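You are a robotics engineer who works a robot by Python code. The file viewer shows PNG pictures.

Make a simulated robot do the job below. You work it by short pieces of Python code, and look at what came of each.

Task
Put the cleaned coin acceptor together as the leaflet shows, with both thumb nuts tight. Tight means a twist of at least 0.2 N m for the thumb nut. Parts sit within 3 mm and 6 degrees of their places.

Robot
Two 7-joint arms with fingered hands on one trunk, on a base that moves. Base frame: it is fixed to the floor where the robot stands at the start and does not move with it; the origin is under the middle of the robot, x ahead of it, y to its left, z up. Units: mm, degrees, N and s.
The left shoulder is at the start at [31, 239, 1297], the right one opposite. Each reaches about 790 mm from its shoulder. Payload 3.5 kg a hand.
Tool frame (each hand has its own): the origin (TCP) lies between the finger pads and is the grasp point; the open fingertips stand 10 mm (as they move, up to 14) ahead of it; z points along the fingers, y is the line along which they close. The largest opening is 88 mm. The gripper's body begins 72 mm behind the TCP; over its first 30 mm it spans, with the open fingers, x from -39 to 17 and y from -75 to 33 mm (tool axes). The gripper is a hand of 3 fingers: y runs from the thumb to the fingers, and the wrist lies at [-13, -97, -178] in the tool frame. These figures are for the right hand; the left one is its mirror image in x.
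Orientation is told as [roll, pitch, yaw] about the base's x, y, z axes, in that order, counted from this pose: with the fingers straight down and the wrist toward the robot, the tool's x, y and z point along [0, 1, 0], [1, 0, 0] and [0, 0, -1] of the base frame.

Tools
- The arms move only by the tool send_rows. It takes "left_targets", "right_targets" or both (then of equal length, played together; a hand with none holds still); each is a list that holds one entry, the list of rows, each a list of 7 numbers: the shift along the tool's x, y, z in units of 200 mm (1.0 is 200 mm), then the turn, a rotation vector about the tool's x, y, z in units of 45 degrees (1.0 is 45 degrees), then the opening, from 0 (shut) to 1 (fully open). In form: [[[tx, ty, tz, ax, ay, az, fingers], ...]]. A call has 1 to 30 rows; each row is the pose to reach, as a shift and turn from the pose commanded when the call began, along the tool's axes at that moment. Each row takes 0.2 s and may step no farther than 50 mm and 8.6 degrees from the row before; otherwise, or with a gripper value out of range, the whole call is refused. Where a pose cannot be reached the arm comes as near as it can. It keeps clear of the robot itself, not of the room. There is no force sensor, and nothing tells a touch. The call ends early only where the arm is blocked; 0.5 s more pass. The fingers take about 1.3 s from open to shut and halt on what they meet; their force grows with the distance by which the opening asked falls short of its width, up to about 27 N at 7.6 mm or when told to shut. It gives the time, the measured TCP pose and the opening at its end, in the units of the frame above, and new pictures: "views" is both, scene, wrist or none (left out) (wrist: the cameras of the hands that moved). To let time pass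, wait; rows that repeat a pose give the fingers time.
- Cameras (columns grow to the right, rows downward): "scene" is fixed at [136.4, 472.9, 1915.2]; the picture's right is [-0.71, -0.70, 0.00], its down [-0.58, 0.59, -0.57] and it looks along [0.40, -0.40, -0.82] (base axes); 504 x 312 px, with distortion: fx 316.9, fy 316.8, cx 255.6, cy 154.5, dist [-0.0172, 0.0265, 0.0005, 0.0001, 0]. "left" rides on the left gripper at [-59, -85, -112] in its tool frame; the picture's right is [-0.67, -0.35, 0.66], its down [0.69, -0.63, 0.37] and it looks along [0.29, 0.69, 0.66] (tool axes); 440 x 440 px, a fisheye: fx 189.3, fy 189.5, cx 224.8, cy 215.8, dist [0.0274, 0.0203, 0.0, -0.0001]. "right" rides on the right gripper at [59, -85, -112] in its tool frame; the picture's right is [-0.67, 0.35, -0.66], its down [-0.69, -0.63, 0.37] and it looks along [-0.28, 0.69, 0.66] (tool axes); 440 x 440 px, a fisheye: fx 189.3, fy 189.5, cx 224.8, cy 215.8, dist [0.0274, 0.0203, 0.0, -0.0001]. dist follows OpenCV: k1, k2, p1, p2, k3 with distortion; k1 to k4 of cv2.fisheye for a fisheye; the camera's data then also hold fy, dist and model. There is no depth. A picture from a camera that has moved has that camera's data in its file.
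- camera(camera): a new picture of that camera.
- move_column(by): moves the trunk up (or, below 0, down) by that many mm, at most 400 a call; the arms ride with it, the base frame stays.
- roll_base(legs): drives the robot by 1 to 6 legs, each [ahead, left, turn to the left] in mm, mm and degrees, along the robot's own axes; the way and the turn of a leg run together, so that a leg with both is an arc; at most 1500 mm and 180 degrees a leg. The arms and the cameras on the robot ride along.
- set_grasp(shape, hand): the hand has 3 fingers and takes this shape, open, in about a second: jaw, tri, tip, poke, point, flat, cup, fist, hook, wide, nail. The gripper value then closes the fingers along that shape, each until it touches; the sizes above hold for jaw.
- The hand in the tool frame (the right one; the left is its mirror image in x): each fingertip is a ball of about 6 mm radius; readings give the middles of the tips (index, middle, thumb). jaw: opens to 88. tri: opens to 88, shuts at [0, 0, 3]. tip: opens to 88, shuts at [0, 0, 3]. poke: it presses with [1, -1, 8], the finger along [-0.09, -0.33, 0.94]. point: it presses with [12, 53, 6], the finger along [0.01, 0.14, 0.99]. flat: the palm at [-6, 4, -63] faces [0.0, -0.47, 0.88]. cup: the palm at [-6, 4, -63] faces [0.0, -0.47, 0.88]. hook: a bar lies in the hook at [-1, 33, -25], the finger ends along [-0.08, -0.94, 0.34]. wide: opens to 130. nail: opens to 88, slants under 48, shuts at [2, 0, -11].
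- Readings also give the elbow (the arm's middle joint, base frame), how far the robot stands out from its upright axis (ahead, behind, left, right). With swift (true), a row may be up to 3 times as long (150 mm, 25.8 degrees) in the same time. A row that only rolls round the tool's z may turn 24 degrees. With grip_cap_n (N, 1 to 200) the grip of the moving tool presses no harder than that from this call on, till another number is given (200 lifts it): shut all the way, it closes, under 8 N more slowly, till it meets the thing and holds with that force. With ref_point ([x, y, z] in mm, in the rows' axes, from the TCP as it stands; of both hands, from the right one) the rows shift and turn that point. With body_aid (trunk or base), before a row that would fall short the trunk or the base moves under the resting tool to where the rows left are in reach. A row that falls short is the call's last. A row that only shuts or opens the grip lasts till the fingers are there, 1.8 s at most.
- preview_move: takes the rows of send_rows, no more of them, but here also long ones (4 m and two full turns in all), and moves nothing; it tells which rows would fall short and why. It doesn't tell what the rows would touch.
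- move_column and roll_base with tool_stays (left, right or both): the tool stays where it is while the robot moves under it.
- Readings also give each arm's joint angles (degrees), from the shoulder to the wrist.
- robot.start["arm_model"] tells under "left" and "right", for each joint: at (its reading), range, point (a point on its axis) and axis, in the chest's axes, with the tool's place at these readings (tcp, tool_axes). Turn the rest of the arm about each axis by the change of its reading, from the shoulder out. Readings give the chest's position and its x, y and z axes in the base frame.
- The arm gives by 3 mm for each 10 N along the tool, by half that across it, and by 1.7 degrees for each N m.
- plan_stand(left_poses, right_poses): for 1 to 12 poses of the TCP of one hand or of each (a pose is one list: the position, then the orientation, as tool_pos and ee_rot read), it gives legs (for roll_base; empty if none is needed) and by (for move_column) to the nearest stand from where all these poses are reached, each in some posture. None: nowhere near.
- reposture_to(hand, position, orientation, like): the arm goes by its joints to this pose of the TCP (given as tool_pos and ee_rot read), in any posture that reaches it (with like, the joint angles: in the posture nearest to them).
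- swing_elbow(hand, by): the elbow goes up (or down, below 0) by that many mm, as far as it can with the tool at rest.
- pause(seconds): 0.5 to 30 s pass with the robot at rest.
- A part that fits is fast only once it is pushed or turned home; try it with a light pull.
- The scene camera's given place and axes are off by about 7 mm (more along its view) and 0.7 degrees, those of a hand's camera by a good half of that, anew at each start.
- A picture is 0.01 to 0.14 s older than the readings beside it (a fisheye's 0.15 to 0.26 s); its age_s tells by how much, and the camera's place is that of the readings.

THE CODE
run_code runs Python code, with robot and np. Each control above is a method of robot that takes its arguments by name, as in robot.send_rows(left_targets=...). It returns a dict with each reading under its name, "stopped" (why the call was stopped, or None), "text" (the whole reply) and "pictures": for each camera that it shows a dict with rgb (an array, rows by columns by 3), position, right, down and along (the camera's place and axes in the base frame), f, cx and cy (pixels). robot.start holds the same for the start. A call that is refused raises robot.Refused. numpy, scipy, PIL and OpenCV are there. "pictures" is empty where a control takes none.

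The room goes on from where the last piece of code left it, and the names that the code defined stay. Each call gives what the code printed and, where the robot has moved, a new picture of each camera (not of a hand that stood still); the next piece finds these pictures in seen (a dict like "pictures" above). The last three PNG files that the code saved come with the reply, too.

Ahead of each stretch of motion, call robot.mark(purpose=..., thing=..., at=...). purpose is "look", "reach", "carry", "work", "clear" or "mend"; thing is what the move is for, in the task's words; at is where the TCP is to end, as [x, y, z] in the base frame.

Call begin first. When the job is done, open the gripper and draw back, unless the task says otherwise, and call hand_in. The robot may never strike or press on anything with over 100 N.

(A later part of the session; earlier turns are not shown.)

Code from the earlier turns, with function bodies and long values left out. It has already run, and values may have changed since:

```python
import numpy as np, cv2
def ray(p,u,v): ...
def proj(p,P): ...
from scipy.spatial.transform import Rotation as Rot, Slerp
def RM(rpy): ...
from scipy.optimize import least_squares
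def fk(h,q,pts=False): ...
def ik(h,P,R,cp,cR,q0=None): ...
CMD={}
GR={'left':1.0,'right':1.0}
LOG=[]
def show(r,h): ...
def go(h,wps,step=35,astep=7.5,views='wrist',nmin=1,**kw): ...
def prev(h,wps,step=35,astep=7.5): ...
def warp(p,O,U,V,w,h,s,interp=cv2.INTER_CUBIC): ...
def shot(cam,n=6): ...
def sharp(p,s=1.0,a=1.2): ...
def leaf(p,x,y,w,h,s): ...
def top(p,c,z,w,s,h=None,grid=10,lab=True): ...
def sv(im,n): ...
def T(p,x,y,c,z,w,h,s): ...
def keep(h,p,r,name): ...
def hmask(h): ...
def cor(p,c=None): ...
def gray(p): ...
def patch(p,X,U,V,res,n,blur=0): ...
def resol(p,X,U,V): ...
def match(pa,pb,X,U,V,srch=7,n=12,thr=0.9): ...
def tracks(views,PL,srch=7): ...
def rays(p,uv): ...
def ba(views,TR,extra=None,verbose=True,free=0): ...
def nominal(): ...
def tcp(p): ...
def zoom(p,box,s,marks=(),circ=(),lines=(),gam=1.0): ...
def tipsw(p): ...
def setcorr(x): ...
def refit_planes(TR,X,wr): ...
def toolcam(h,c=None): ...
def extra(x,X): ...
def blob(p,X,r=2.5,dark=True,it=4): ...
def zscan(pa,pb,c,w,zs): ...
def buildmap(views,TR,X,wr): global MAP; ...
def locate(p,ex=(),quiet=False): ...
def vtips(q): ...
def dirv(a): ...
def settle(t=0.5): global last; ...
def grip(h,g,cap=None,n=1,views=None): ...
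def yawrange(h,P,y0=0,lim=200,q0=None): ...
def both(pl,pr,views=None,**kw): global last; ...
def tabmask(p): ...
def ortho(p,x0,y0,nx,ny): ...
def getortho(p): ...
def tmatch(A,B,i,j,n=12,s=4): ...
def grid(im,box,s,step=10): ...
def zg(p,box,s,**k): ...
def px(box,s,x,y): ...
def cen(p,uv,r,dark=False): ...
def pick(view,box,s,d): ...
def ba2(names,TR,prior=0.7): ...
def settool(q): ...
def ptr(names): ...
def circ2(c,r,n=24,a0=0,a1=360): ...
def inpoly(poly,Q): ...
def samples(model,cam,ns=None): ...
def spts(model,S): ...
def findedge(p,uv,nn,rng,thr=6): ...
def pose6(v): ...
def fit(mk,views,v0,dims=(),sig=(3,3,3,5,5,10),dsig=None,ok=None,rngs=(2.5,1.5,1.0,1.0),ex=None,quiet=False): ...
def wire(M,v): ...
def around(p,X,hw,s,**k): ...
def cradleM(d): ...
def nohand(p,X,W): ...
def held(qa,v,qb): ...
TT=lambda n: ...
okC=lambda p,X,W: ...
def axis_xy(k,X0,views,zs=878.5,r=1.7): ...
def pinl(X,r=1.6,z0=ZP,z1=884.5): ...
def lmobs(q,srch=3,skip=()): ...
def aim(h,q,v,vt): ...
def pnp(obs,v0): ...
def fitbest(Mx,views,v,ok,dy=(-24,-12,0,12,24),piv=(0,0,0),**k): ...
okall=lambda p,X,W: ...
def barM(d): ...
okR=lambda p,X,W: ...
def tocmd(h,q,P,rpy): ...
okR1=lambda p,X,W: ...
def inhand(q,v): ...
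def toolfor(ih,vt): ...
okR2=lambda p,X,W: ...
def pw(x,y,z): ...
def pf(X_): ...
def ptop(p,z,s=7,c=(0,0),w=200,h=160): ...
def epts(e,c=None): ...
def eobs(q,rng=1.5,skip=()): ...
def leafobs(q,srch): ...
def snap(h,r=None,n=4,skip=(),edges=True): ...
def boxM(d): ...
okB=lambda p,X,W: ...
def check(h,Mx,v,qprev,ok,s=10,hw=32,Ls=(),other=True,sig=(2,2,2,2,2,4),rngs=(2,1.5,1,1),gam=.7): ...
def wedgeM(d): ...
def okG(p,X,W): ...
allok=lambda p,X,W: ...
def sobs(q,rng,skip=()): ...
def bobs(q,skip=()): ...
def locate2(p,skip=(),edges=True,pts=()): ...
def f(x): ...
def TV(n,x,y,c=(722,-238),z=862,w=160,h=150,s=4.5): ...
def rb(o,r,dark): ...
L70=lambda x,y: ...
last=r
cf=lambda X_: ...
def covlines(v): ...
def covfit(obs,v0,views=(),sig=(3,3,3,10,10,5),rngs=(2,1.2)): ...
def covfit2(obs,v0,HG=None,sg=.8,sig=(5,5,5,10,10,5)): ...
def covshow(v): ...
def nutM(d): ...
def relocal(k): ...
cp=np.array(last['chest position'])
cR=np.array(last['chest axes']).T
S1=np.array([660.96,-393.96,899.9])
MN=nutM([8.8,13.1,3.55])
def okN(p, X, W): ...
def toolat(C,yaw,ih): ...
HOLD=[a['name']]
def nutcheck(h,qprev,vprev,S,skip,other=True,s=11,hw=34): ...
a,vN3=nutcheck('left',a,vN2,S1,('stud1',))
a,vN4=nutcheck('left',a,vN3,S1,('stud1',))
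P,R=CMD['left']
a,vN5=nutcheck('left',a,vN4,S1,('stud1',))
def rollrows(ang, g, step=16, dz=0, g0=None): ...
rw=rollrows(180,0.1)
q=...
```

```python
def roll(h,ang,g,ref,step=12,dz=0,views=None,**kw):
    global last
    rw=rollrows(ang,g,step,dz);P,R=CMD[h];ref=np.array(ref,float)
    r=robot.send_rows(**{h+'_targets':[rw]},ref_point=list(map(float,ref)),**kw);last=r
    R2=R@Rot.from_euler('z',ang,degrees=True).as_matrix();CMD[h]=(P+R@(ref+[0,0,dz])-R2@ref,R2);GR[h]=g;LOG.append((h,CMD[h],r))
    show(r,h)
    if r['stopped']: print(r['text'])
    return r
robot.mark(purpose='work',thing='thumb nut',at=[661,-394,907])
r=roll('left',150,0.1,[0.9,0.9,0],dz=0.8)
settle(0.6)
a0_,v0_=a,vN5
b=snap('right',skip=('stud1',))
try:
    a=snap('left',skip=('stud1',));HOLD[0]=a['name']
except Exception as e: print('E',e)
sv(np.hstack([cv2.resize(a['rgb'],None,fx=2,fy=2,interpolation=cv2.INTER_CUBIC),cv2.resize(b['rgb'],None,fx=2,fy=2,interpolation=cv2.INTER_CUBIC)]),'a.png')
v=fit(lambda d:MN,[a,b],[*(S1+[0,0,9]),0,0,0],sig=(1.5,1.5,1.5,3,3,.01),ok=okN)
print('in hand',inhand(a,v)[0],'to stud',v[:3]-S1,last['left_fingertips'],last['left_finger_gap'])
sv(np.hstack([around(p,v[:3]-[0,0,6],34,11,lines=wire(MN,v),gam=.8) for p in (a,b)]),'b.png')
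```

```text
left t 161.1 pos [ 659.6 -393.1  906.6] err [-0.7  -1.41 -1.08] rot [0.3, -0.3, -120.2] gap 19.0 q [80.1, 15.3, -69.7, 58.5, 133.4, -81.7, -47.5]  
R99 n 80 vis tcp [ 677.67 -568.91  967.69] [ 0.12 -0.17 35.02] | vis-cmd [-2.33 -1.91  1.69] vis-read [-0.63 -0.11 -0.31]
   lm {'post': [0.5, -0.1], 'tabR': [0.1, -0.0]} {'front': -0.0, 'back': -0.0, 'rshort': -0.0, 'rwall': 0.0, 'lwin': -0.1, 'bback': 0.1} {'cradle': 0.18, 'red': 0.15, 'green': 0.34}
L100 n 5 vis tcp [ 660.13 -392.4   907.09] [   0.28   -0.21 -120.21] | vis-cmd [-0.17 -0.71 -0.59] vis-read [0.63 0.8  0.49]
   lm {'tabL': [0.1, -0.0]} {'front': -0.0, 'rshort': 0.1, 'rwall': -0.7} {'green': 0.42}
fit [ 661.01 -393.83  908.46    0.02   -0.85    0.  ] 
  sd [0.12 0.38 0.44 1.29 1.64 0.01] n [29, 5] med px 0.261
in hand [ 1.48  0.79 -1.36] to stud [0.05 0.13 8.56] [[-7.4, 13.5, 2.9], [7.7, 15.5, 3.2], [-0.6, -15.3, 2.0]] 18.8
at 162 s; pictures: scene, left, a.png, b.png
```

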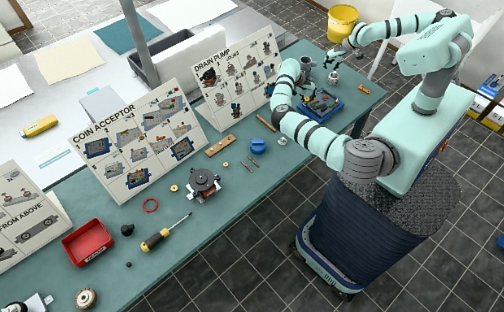

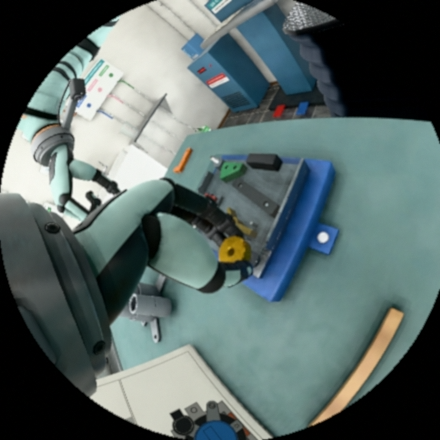

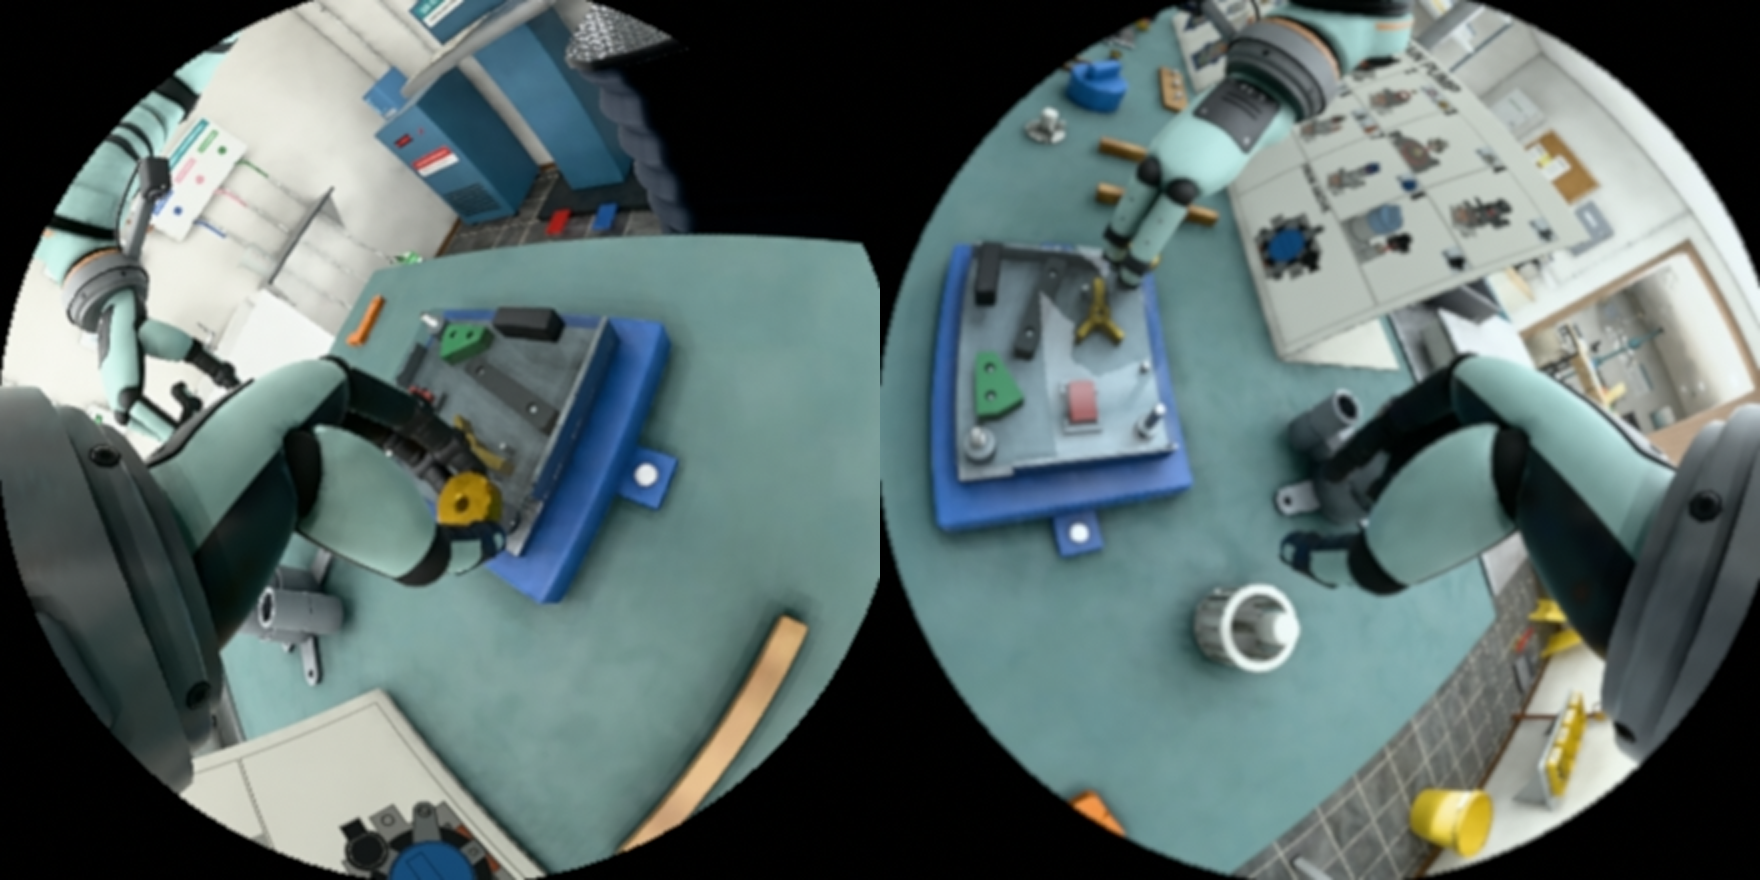

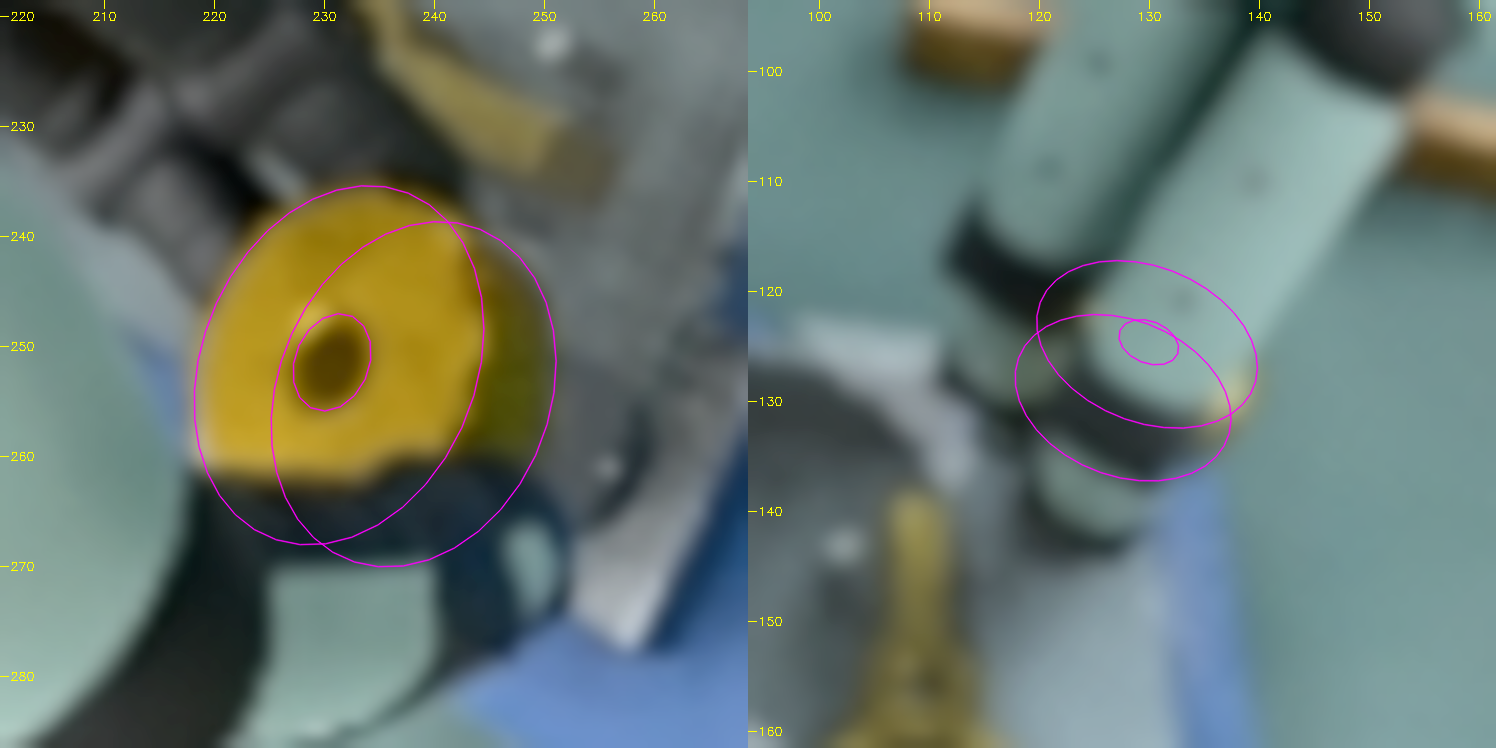

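```python
def rollback(h,ang,g,ref,step=15,dz=0):
    global last
    rw=[[0,0,0,0,0,0,g]]+rollrows(-ang,g,step,dz);P,R=CMD[h];ref=np.array(ref,float)
    r=robot.send_rows(**{h+'_targets':[rw]},ref_point=list(map(float,ref)));last=r
    R2=R@Rot.from_euler('z',-ang,degrees=True).as_matrix();CMD[h]=(P+R@(ref+[0,0,dz])-R2@ref,R2);GR[h]=g;LOG.append((h,CMD[h],r))
    show(r,h)
    if r['stopped']: print(r['text'])
    return r
r=rollback('left',150,0.38,[0.9,0.9,0])
settle(0.5)
def nutlook(h,S,skip,z0=8,other=True):
    a=snap(h,skip=skip);HOLD[0]=a['name'];views=[a]+([snap('right' if h=='left' else 'left',skip=skip)] if other else [])
    v=fit(lambda d:MN,views,[*(S+[0,0,z0]),0,0,0],sig=(1.5,1.5,1.5,3,3,.01),ok=okN)
    vz=fit(lambda d:MN,views,[*(S+[0,0,v[2]-S[2]]),0,0,0],sig=(.01,.01,1.5,.01,.01,.01),ok=okN,quiet=True)
    print('in hand',inhand(a,v)[0],'to stud',v[:3]-S,'z on axis',round(vz[2]-S[2],2),last[h+'_fingertips'],last[h+'_finger_gap'])
    sv(np.hstack([around(p,v[:3]-[0,0,6],34,11,lines=wire(MN,v),gam=.8) for p in views]),'b.png')
    return views,v
(a,b),v=nutlook('left',S1,('stud1',));NL=[(a,b)]
```

```text
left t 165.3 pos [ 659.1 -394.2  906.5] err [-1.2  -0.05 -1.18] rot [0.1, 0.0, 30.0] gap 33.6 q [94.8, 5.5, -90.6, 76.6, 95.2, -112.9, 161.4]  
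L101 n 101 vis tcp [ 660.02 -395.21  906.53] [ 0.18 -0.08 29.97] | vis-cmd [-0.28 -1.07 -1.15] vis-read [ 1.02 -1.21 -0.07]
   lm {} {'front': -0.2, 'back': -0.2, 'rwall': -0.1, 'lwin': -0.1, 'bback': 0.0} {'cradle': 0.28, 'red': 0.27, 'green': 0.22}
R102 n 80 vis tcp [ 678.09 -568.66  967.36] [ 0.11 -0.19 35.03] | vis-cmd [-1.91 -1.66  1.36] vis-read [-0.71  0.34 -0.34]
   lm {'post': [0.5, 0.0], 'tabR': [0.1, -0.0]} {'front': -0.1, 'back': 0.0, 'rshort': -0.0, 'rwall': 0.0, 'lwin': -0.1, 'bback': 0.2} {'cradle': 0.23, 'red': 0.26, 'green': 0.35}
fit [ 660.44 -395.07  909.92    0.63    0.59   -0.  ] 
  sd [0.15 0.3  0.35 0.48 0.59 0.01] n [56, 55] med px 0.189
in hand [-0.07  0.43 -3.4 ] to stud [-0.52 -1.11 10.02] z on axis 8.83 [[-6.2, 21.5, 3.6], [6.8, 23.1, 3.0], [-0.4, -23.2, 2.5]] 33.6
at 166 s; pictures: scene, left, b.png
```

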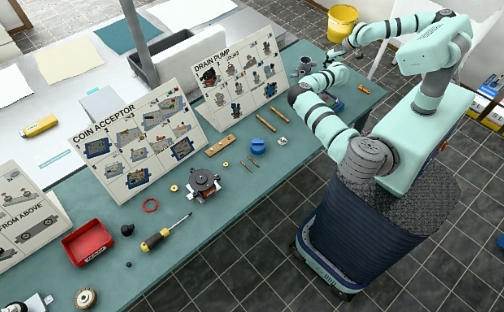

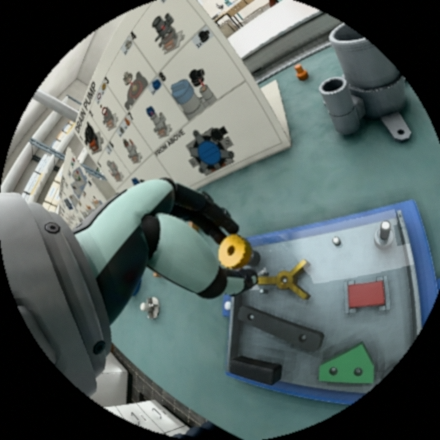

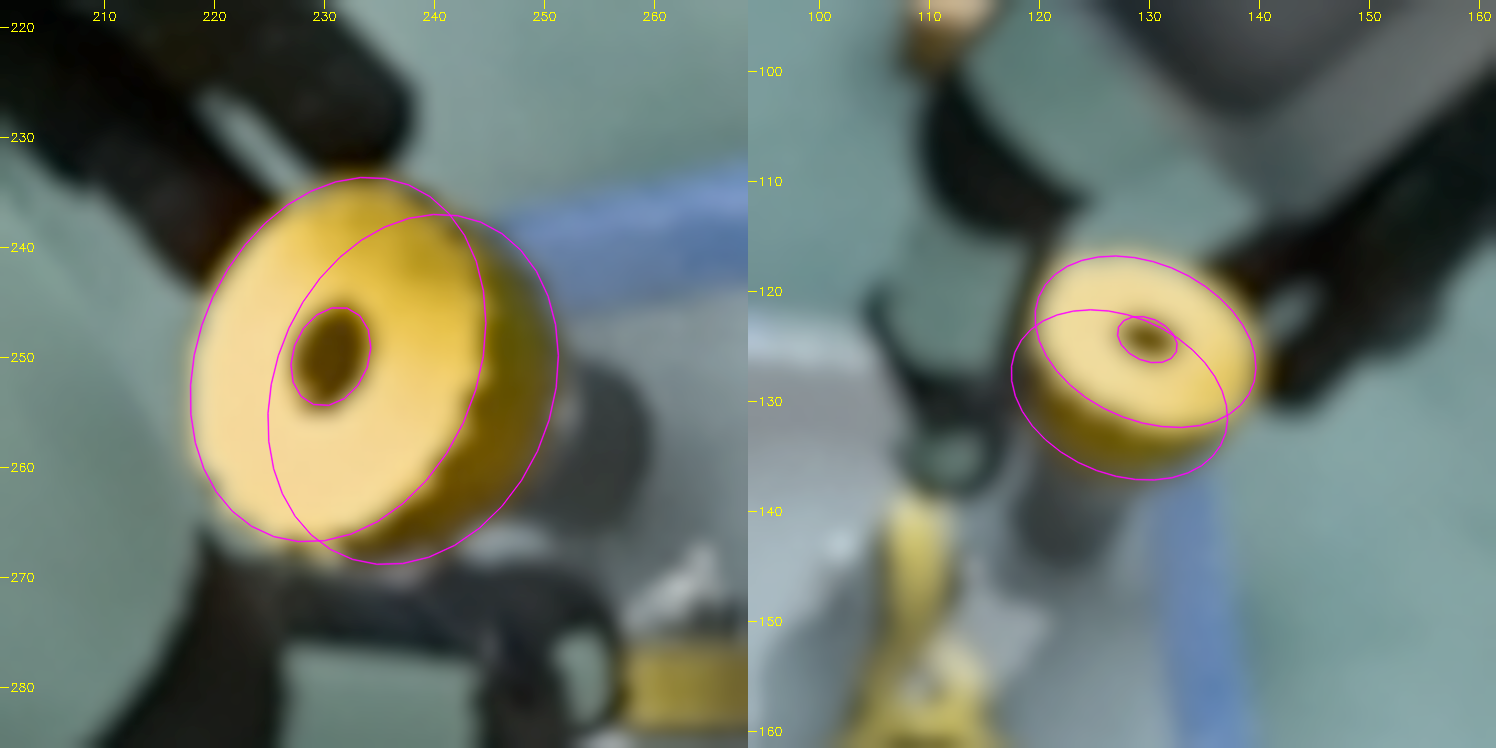

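```python
def shift(p1,p2,h):
    """small motion of the hand camera between two pictures -> (turn in tool axes, deg; shift of TCP, mm)"""
    g1=cv2.cvtColor(p1['rgb'],cv2.COLOR_RGB2GRAY);g2=cv2.cvtColor(p2['rgb'],cv2.COLOR_RGB2GRAY)
    m=np.zeros((440,440),np.uint8);cv2.circle(m,(224,216),205,255,-1)
    hm=np.zeros((440,440),np.uint8);pl=np.array([(0,170),(130,165),(200,165),(275,225),(280,310),(200,320),(125,330),(110,440),(0,440)])
    if h=='right': pl=np.c_[440-pl[:,0],pl[:,1]]
    cv2.fillPoly(hm,[pl.astype(np.int32)],255);m[hm>0]=0
    f=cv2.goodFeaturesToTrack(g1,300,0.02,6,mask=m);f2,st_,er=cv2.calcOpticalFlowPyrLK(g1,g2,f,None,winSize=(13,13),maxLevel=2)
    k=st_.ravel()>0;u1=f[k,0].astype(float);u2=f2[k,0].astype(float)
    D=np.array([ray(p1,*u) for u in u1]);C=np.array(p1['position']);t=np.where(D[:,2]<-0.05,(865-C[2])/np.minimum(D[:,2],-.05),2000);X=C+D*t[:,None]
    far=(X[:,0]<495)|(X[:,0]>900)|(X[:,1]<-760);t=np.where(far,np.maximum(t,1500),t);X=C+D*t[:,None]
    P,R=CMD[h]
    def g(d):
        A=Rot.from_rotvec(np.radians(R@d[:3])).as_matrix();return (proj(p1,(X-P-R@d[3:])@A+P)-u2).ravel()/0.1
    s=least_squares(g,np.zeros(6),loss='cauchy');return s.x,len(u1),np.median(np.abs(s.fun))*.1
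def opn(h,g):
    global last
    r=robot.send_rows(**{h+'_targets':[[[0,0,0,0,0,0,g]]]});last=r;GR[h]=g;return r
def back(h,ang,g,ref,step=18,dz=0): return roll(h,-ang,g,ref,step,dz)
REF=[1.0,0.9,0]
P,R=CMD['left']
r=go('left',[(P+[0.6,-0.3,0],None,0.3)],views=None)
grip('left',0.1,cap=20)
r=roll('left',170,0.1,REF,step=13,dz=0.4)
settle(0.5);p1=shot('left');t1=np.array(last['left_fingertips']);q1=np.array(last['left_joint angles']);print(t1.tolist(),last['left_finger_gap'],last['left_ee_rot'])
opn('left',0.38);p2=shot('left');print(last['left_ee_rot'],np.array(last['left_joint angles'])-q1)
print(shift(p1,p2,'left'))
r=back('left',170,0.38,REF);settle(0.5)
(a,b),v=nutlook('left',S1,('stud1',));NL.append((a,b))
sv(np.hstack([cv2.resize(p['rgb'][190:330,170:310],None,fx=6,fy=6,interpolation=cv2.INTER_CUBIC) for p in (p1,p2)]),'a.png')
```

```text
left t 166.9 pos [ 659.3 -394.3  907. ] err [-1.6   0.15 -0.68] rot [0.1, -0.1, 29.8] gap 24.5 q [94.9, 5.4, -90.6, 76.4, 95.3, -113.0, 161.1]  
left t 167.9 pos [ 659.1 -394.4  906.3] err [-1.8   0.05 -1.38] rot [0.1, -0.1, 29.8] gap 18.7 q [94.8, 5.4, -90.6, 76.4, 95.2, -112.9, 161.1]  
   tips [[-7.8, 14.9, 2.3], [8.2, 16.7, 3.1], [-0.3, -14.3, 2.1]]
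left t 171.3 pos [ 659.9 -390.9  906.6] err [-1.33  0.89 -0.68] rot [0.2, -0.4, -140.0] gap 16.6 q [83.5, 5.5, -68.1, 39.1, 144.5, -102.4, -63.8]  
[[-7.9, 13.9, 2.9], [7.6, 17.5, 2.7], [1.0, -13.8, 2.1]] 16.5 [0.2, -0.2, -140.1]
[0.1, -0.2, -140.1] [ 0.1 -0.1  0.  -0.1  0.1  0.   0.1]
(array([ 0.  , -0.02, -0.08,  1.37, -0.09, -0.02]), 166, np.float64(0.16683089274260965))
left t 175.7 pos [ 660.1 -394.   906.5] err [-0.8   0.45 -0.78] rot [-0.1, -0.2, 30.1] gap 33.2 q [97.8, 5.4, -94.4, 76.4, 96.6, -108.4, 160.9]  
L103 n 99 vis tcp [ 661.53 -394.81  906.26] [-0.   -0.2  30.11] | vis-cmd [ 0.62 -0.37 -1.01] vis-read [ 1.63 -0.51  0.06]
   lm {} {'front': -0.2, 'back': -0.2, 'rwall': -0.1, 'lwin': -0.1, 'bback': 0.1} {'cradle': 0.24, 'red': 0.28, 'green': 0.24}
R104 n 81 vis tcp [ 678.03 -569.18  967.15] [ 0.13 -0.21 35.  ] | vis-cmd [-1.97 -2.18  1.15] vis-read [-0.77 -0.18 -0.55]
   lm {'post': [0.5, 0.0], 'tabR': [0.1, 0.0]} {'front': -0.1, 'back': -0.0, 'rshort': -0.0, 'rwall': 0.0, 'lwin': -0.1, 'bback': 0.2} {'cradle': 0.25, 'red': 0.15, 'green': 0.28}
fit [ 660.77 -394.28  908.62    1.11    0.08    0.  ] 
  sd [0.15 0.29 0.35 0.49 0.6  0.01] n [55, 49] med px 0.168
in hand [ 0.85 -0.38 -2.36] to stud [-0.19 -0.32  8.72] z on axis 8.41 [[-6.0, 23.2, 3.3], [7.1, 21.3, 3.7], [0.4, -23.6, 1.8]] 33.2
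at 176 s; pictures: scene, b.png, a.png
```

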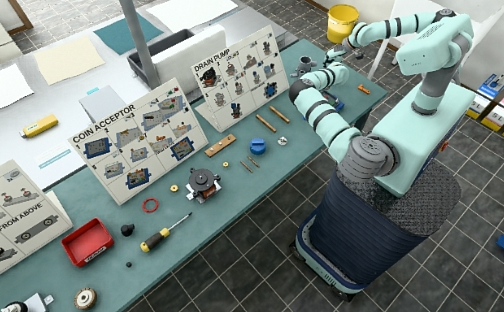

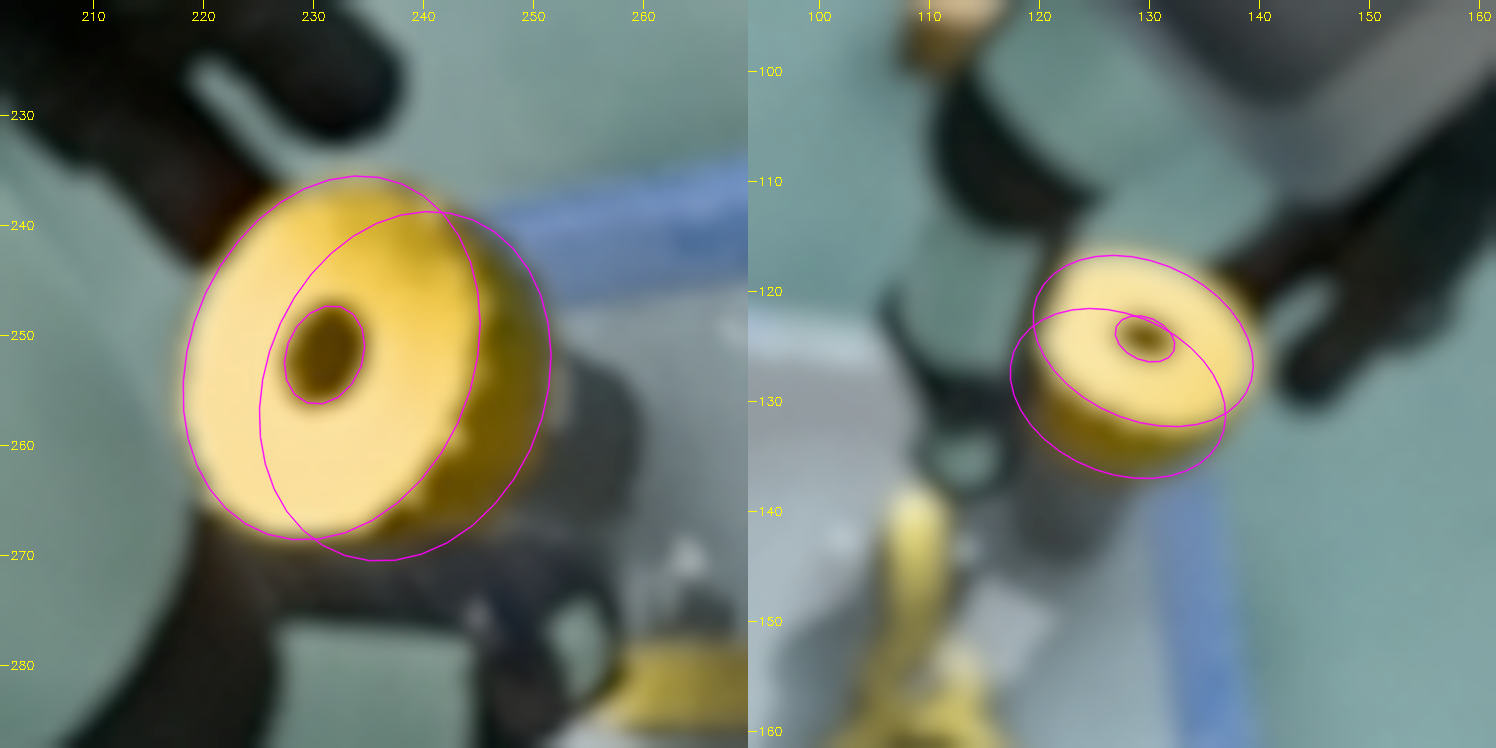

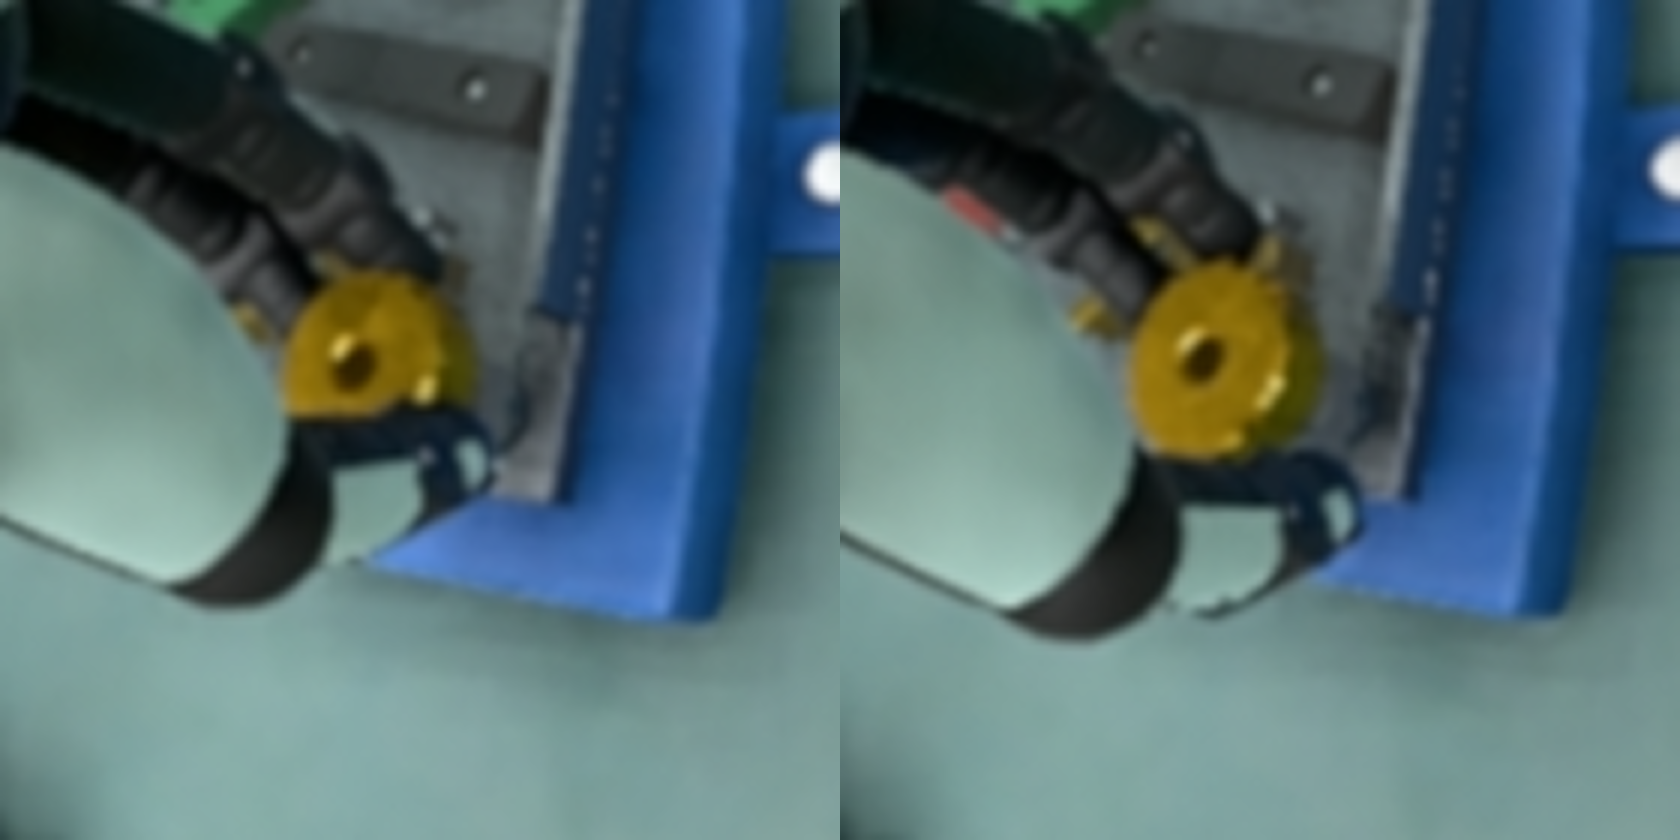

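```python
REF=[1.7,0.8,0]
def stroke(h,ang,REF,cap,dz=0.4,gopen=0.38,meas=False,ret=True,step=13):
    grip(h,0.1,cap=cap)
    r=roll(h,ang,0.1,REF,step=step,dz=dz);print('   end tips',r[h+'_fingertips'],r[h+'_finger_gap'])
    if r['stopped']: return r
    p1=shot(h,3)
    opn(h,gopen);p2=shot(h,3);d=shift(p1,p2,h);print('   on release: turn',d[0][:3],'shift',d[0][3:],'-> N m',round(d[0][2]/1.7,3))
    global PP;PP=(p1,p2)
    if ret: r=back(h,ang,gopen,REF)
    return r
for i in range(2):
    r=stroke('left',170,REF,20)
    if r['stopped']: break
    (a,b),v=nutlook('left',S1,('stud1',));NL.append((a,b))
```

```text
left t 177.3 pos [ 658.9 -395.1  906.2] err [-2.   -0.65 -1.08] rot [0.0, 0.0, 30.0] gap 18.1 q [97.7, 5.3, -94.4, 76.3, 96.6, -108.4, 160.8]  
   tips [[-7.3, 13.2, 3.3], [7.7, 13.7, 3.3], [-1.2, -15.3, 2.3]]
left t 180.7 pos [ 658.6 -391.3  906.1] err [-1.67 -0.54 -0.78] rot [0.4, -0.3, -139.8] gap 17.2 q [84.2, 6.7, -70.4, 41.1, 145.8, -100.2, -63.8]  
   end tips [[-8.0, 12.9, 2.3], [8.3, 15.7, 4.5], [0.8, -13.5, 1.9]] 17.2
   on release: turn [ 0.24 -0.12  3.85] shift [ 0.39  0.4  -0.36] -> N m 2.262
left t 184.6 pos [ 660.1 -394.2  905. ] err [-0.8   0.25 -1.88] rot [-0.3, -0.1, 30.0] gap 35.5 q [100.9, 5.1, -98.3, 76.7, 98.2, -103.8, 160.7]  
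L105 n 0 vis tcp [ 660.43 -394.55  903.74] [-0.3  -0.14 30.04] | vis-cmd [-0.48 -0.1  -3.14] vis-read [ 0.33 -0.35 -1.26]
   lm {} {'front': -0.1, 'back': 0.1, 'rwall': 0.1, 'lwin': 0.2, 'bback': -0.1} {'cradle': 0.41}
R106 n 81 vis tcp [ 678.13 -569.27  967.16] [ 0.09 -0.19 35.01] | vis-cmd [-1.87 -2.27  1.16] vis-read [-0.67  0.03 -0.54]
   lm {'post': [0.4, -0.0], 'tabR': [0.1, 0.1]} {'front': -0.1, 'back': -0.1, 'rshort': 0.0, 'rwall': 0.0, 'lwin': -0.1, 'bback': 0.1} {'cradle': 0.24, 'red': 0.24, 'green': 0.3}
fit [ 658.59 -397.68  911.29   -2.42   -3.68    0.  ] 
  sd [0.16 0.34 0.4  0.59 0.73 0.01] n [51, 55] med px 0.285
in hand [-1.83 -3.14 -7.55] to stud [-2.37 -3.72 11.39] z on axis 8.14 [[-8.0, 21.5, 2.8], [6.3, 23.0, 3.2], [0.0, -24.3, 1.6]] 35.5
left t 185.9 pos [ 659.2 -393.5  905.2] err [-1.7   0.95 -1.68] rot [-0.2, -0.1, 29.9] gap 18.1 q [100.8, 5.1, -98.3, 76.7, 98.2, -103.8, 160.5]  
   tips [[-8.2, 14.2, 2.7], [7.3, 13.9, 3.4], [1.6, -16.6, 1.8]]
left t 189.4 pos [ 660.8 -392.1  906. ] err [ 0.53 -1.34 -0.48] rot [0.3, -0.7, -140.0] gap 17.8 q [84.6, 6.3, -72.0, 39.9, 147.8, -100.0, -65.3]  
   end tips [[-7.3, 15.1, 2.9], [8.3, 14.4, 2.8], [0.3, -14.9, 1.7]] 17.8
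   on release: turn [ 0.69 -0.05  0.47] shift [-2.29 -1.19 -0.88] -> N m 0.274
left t 193.1 pos [ 660.7 -395.9  904.4] err [-0.2  -1.45 -2.08] rot [-0.3, -0.2, 30.1] gap 33.2 q [101.5, 4.9, -98.9, 76.3, 98.6, -103.0, 160.4]  
L107 n 0 vis tcp [ 659.74 -393.87  903.41] [-0.53 -0.23 30.13] | vis-cmd [-1.17  0.58 -3.07] vis-read [-0.96  2.03 -0.99]
   lm {} {'front': -0.1, 'back': 0.1, 'rwall': -0.0, 'lwin': -0.1, 'bback': -0.1} {'cradle': 0.53}
R108 n 81 vis tcp [ 678.06 -569.44  967.12] [ 0.1  -0.18 35.  ] | vis-cmd [-1.94 -2.44  1.12] vis-read [-0.44 -1.54  0.22]
   lm {'post': [0.5, -0.2], 'tabR': [0.0, 0.1]} {'front': -0.1, 'back': -0.1, 'rshort': -0.0, 'rwall': 0.0, 'lwin': -0.1, 'bback': 0.2} {'cradle': 0.31, 'red': 0.24, 'green': 0.4}
fit [ 660.51 -393.51  907.31    1.07   -0.27   -0.  ] 
  sd [0.22 0.39 0.45 0.66 0.95 0.01] n [33, 54] med px 0.273
in hand [-0.11  0.86 -3.9 ] to stud [-0.45  0.45  7.41] z on axis 7.57 [[-7.3, 22.3, 3.3], [7.7, 23.5, 2.7], [-0.2, -23.0, 0.9]] 33.2
at 193 s; pictures: scene, b.png
```

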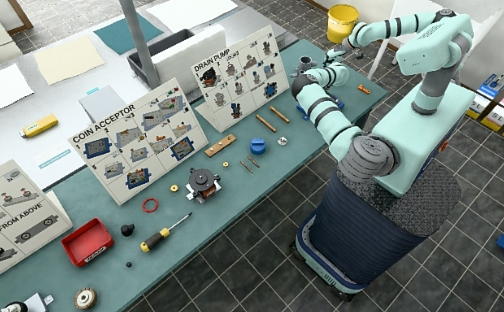

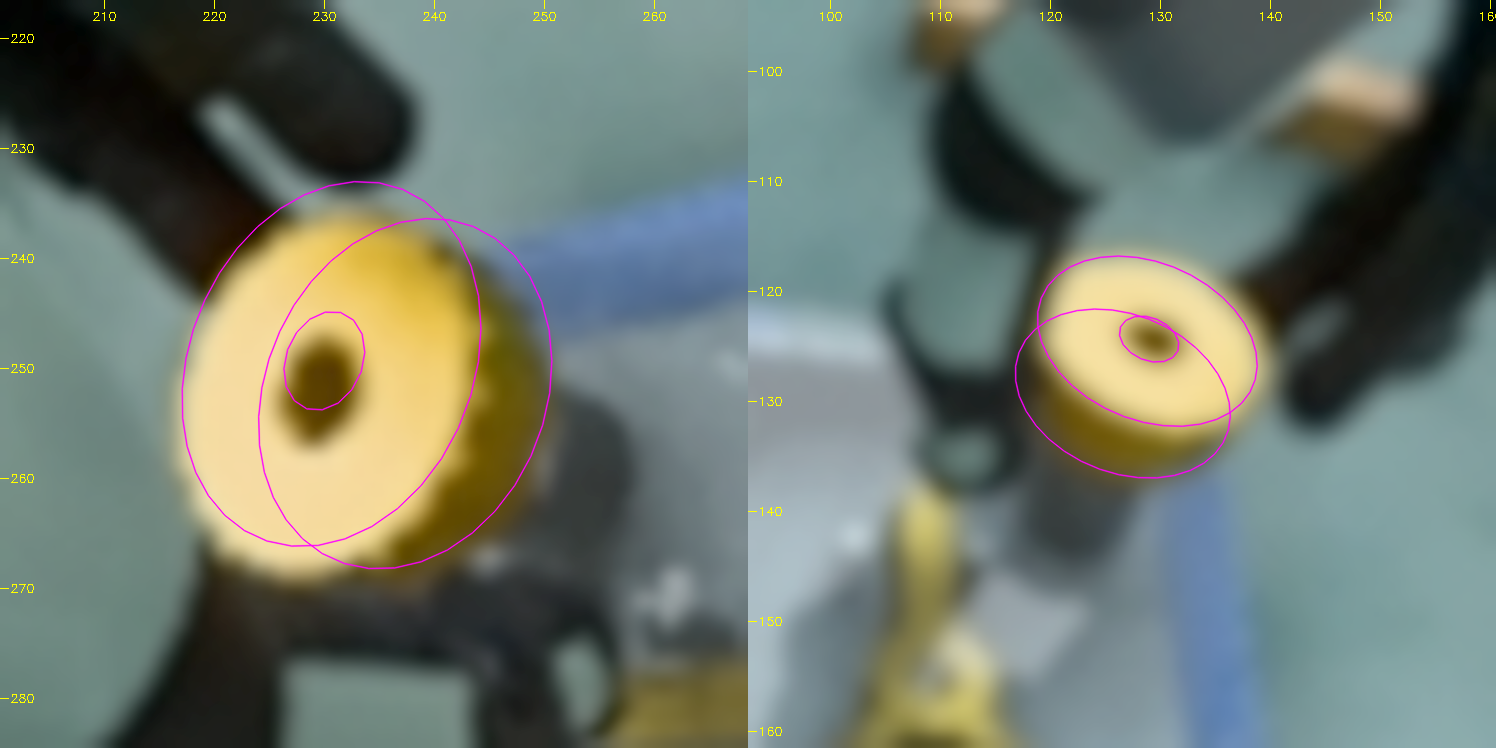

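```python
settle(0.5)
(a,b),v=nutlook('left',S1,('stud1',));NL.append((a,b))
for a_,b_ in NL:
    HOLD[0]=a_['name'];print(a_['name'],[round(fit(lambda d:MN,[p],[*(S1+[0,0,8]),0,0,0],sig=(.01,.01,1.5,.01,.01,.01),ok=okN,quiet=True)[2]-S1[2],2) for p in (a_,b_)])
HOLD[0]=a['name']
```

```text
L109 n 99 vis tcp [ 661.74 -394.99  904.82] [-0.21 -0.29 30.08] | vis-cmd [ 0.83 -0.54 -1.65] vis-read [1.14 0.81 0.42]
   lm {} {'front': -0.1, 'back': -0.2, 'rwall': -0.1, 'lwin': -0.1, 'bback': 0.1} {'cradle': 0.25, 'red': 0.28}
R110 n 80 vis tcp [ 678.08 -568.69  967.39] [ 0.11 -0.19 35.03] | vis-cmd [-1.92 -1.69  1.39] vis-read [-0.42 -0.99  0.39]
   lm {'post': [0.4, 0.0], 'tabR': [0.1, -0.0]} {'front': -0.1, 'back': -0.0, 'rshort': -0.0, 'rwall': 0.1, 'lwin': -0.1, 'bback': 0.1} {'cradle': 0.31, 'red': 0.18, 'green': 0.28}
fit [ 660.58 -394.58  908.11   -0.08   -1.44    0.  ] 
  sd [0.18 0.33 0.4  0.51 0.67 0.01] n [50, 50] med px 0.207
in hand [ 0.92 -0.78 -3.29] to stud [-0.38 -0.62  8.21] z on axis 7.44 [[-7.3, 22.3, 3.3], [7.7, 23.5, 2.7], [-0.2, -23.0, 0.9]] 33.2
L101 [np.float64(8.67), np.float64(9.11)]
L103 [np.float64(8.32), np.float64(8.55)]
L105 [np.float64(5.92), np.float64(8.28)]
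L107 [np.float64(7.09), np.float64(7.82)]
L109 [np.float64(7.31), np.float64(7.81)]
at 194 s; pictures: scene, b.png
```

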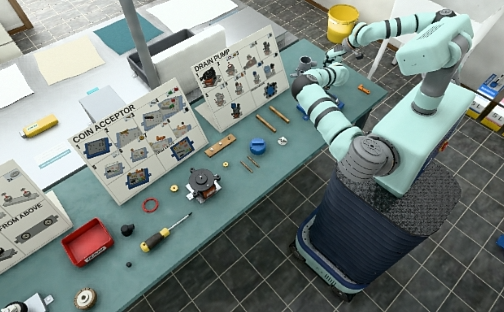

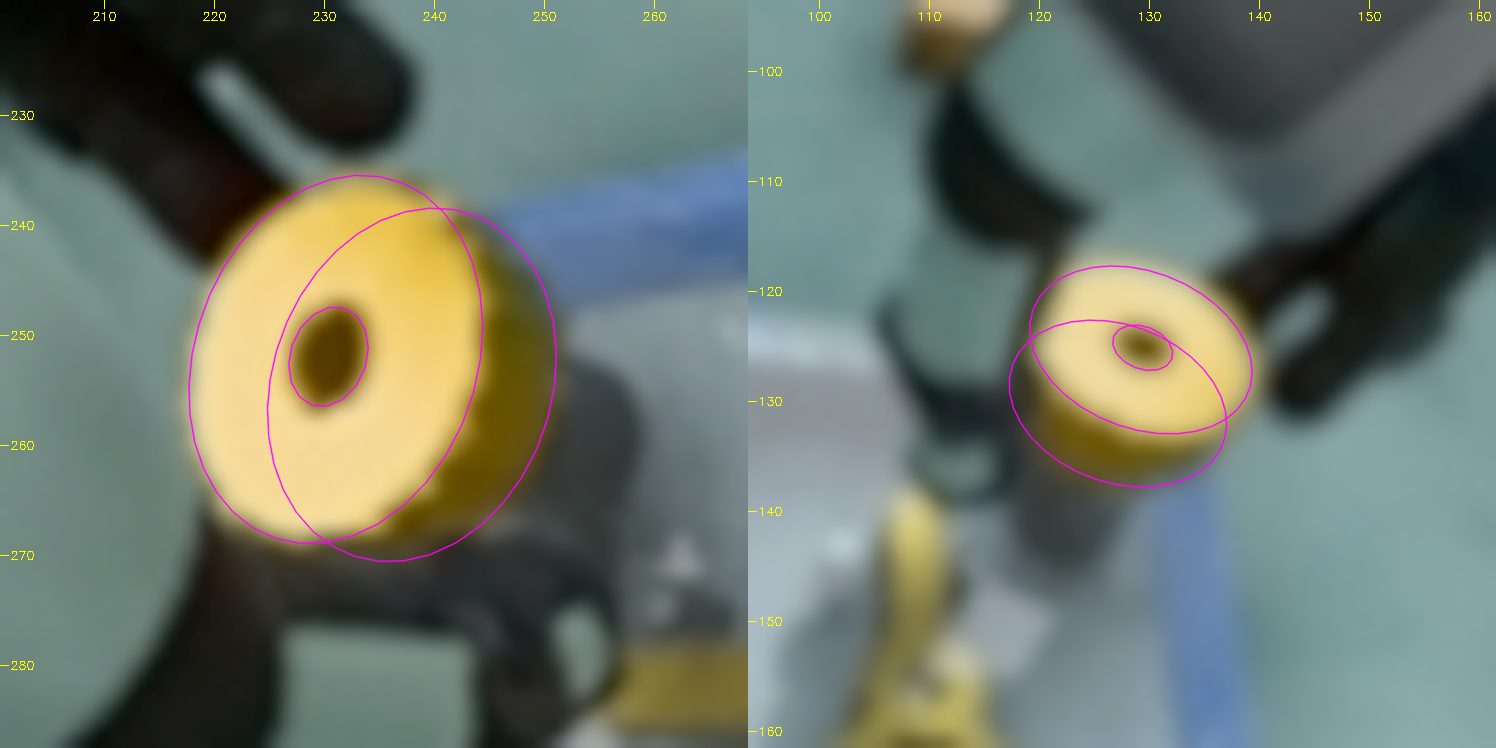

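```python
def stroke(h,ang,REF,cap,dz=0,gopen=0.38,step=13,g=0.1):
    grip(h,g,cap=cap)
    r=roll(h,ang,g,REF,step=step,dz=dz)
    if r['stopped']: return None
    settle(0.5);print('   end tips',last[h+'_fingertips'],last[h+'_finger_gap'],last[h+'_ee_rot'])
    p1=shot(h,4);pb=shot('right' if h=='left' else 'left',2)
    opn(h,gopen);p2=shot(h,4);d=shift(p1,p2,h);print('   on release: turn',d[0][:3],'shift',d[0][3:],'-> N m',round(d[0][2]/1.7,3),last[h+'_ee_rot'])
    global PP;PP=(p1,p2,pb)
    return d[0][2]/1.7
for i in range(2):
    tq=stroke('left',170,REF,20,dz=-0.6 if i==0 else 0)
    if tq is None or abs(tq)>0.12: break
    r=back('left',170,0.38,REF);settle(0.5)
    (a,b),v=nutlook('left',S1,('stud1',),z0=7);NL.append((a,b))
sv(np.hstack([cv2.resize(p['rgb'][190:330,170:310],None,fx=6,fy=6,interpolation=cv2.INTER_CUBIC) for p in PP[:2]]),'a.png')
```

```text
left t 194.7 pos [ 658.9 -394.8  904.2] err [-2.   -0.35 -2.28] rot [-0.1, -0.2, 29.9] gap 19.2 q [101.5, 4.8, -98.9, 76.4, 98.7, -103.1, 160.3]  
   tips [[-7.6, 14.2, 2.9], [7.3, 15.1, 2.8], [-0.2, -15.6, 1.9]]
left t 198.0 pos [ 660.8 -391.3  904.9] err [ 0.53 -0.54 -2.18] rot [0.0, -0.5, -140.0] gap 18.6 q [84.7, 6.0, -72.0, 39.0, 147.8, -100.4, -65.3]  
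   end tips [[-7.6, 14.2, 2.9], [8.3, 15.5, 3.0], [0.4, -13.7, 1.2]] 18.6 [0.0, -0.2, -140.2]
   on release: turn [ 0.22 -0.09 -0.18] shift [-1.03 -0.56 -0.5 ] -> N m -0.105 [-0.1, 0.0, -140.0]
left t 202.3 pos [ 660.6 -394.9  907.4] err [-0.3  -0.45  0.32] rot [-0.3, -0.1, 30.3] gap 34.6 q [98.1, 5.4, -94.6, 76.3, 97.0, -108.1, 161.0]  
L111 n 99 vis tcp [ 661.55 -395.62  905.92] [-0.04 -0.09 30.27] | vis-cmd [ 0.65 -1.17 -1.16] vis-read [ 0.75 -0.12  0.22]
   lm {} {'front': -0.2, 'back': -0.1, 'rwall': -0.2, 'lwin': -0.0, 'bback': 0.1} {'cradle': 0.26, 'red': 0.32, 'green': 0.28}
R112 n 81 vis tcp [ 678.02 -569.    967.27] [ 0.12 -0.2  35.01] | vis-cmd [-1.98 -2.    1.27] vis-read [-0.58 -1.6   0.37]
   lm {'post': [0.6, -0.2], 'tabR': [0.1, 0.0]} {'front': -0.1, 'back': -0.0, 'rshort': -0.1, 'rwall': 0.1, 'lwin': -0.1, 'bback': 0.2} {'cradle': 0.28, 'red': 0.16, 'green': 0.32}
fit [ 660.82 -394.13  907.12    1.03   -0.04   -0.  ] 
  sd [0.16 0.31 0.36 0.49 0.65 0.01] n [53, 48] med px 0.165
in hand [ 1.65  0.12 -1.21] to stud [-0.14 -0.17  7.22] z on axis 7.07 [[-6.8, 22.7, 3.4], [6.6, 21.9, 2.6], [0.2, -22.9, 2.2]] 34.6
left t 204.1 pos [ 660.6 -395.7  905.4] err [-0.3  -1.25 -1.68] rot [-0.1, 0.0, 30.1] gap 19.8 q [98.0, 5.2, -94.6, 76.1, 96.9, -108.0, 160.7]  
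   tips [[-7.3, 14.4, 3.2], [8.2, 15.6, 2.9], [-0.4, -15.1, 2.8]]
left t 207.4 pos [ 659.2 -390.8  906.8] err [-1.07 -0.04 -0.28] rot [-0.1, -0.2, -140.0] gap 17.8 q [84.4, 5.7, -70.7, 39.1, 146.5, -101.2, -64.4]  
   end tips [[-7.3, 14.4, 3.2], [7.6, 15.9, 4.4], [0.3, -14.0, 2.5]] 17.8 [-0.1, 0.0, -140.0]
   on release: turn [ 0.1  -0.08 -0.1 ] shift [ 1.28 -0.71 -0.37] -> N m -0.057 [-0.2, 0.1, -139.9]
left t 211.8 pos [ 661.4 -393.8  907. ] err [ 0.5   0.65 -0.08] rot [0.0, -0.3, 30.3] gap 35.3 q [98.4, 5.2, -95.2, 76.3, 97.2, -107.7, 160.9]  
L113 n 100 vis tcp [ 660.87 -394.53  905.95] [ 0.   -0.05 30.27] | vis-cmd [-0.04 -0.08 -1.13] vis-read [-0.13 -0.63 -0.75]
   lm {} {'front': -0.2, 'back': -0.2, 'rwall': -0.1, 'lwin': -0.1, 'bback': 0.1} {'cradle': 0.26, 'red': 0.25, 'green': 0.29}
R114 n 81 vis tcp [ 678.   -568.95  967.3 ] [ 0.12 -0.2  35.01] | vis-cmd [-2.   -1.95  1.3 ] vis-read [-0.6  -1.65  0.4 ]
   lm {'post': [0.6, -0.2], 'tabR': [0.1, 0.0]} {'front': -0.1, 'back': -0.0, 'rshort': -0.0, 'rwall': 0.0, 'lwin': -0.1, 'bback': 0.2} {'cradle': 0.21, 'red': 0.13, 'green': 0.27}
fit [ 660.72 -394.42  907.01    0.87    0.07    0.  ] 
  sd [0.17 0.32 0.38 0.5  0.67 0.01] n [53, 51] med px 0.23399999999999999
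in hand [ 0.17 -0.07 -1.06] to stud [-0.24 -0.46  7.11] z on axis 6.63 [[-6.3, 22.9, 2.9], [6.7, 23.2, 2.8], [0.3, -22.5, 2.6]] 35.3
at 212 s; pictures: scene, b.png, a.png
```

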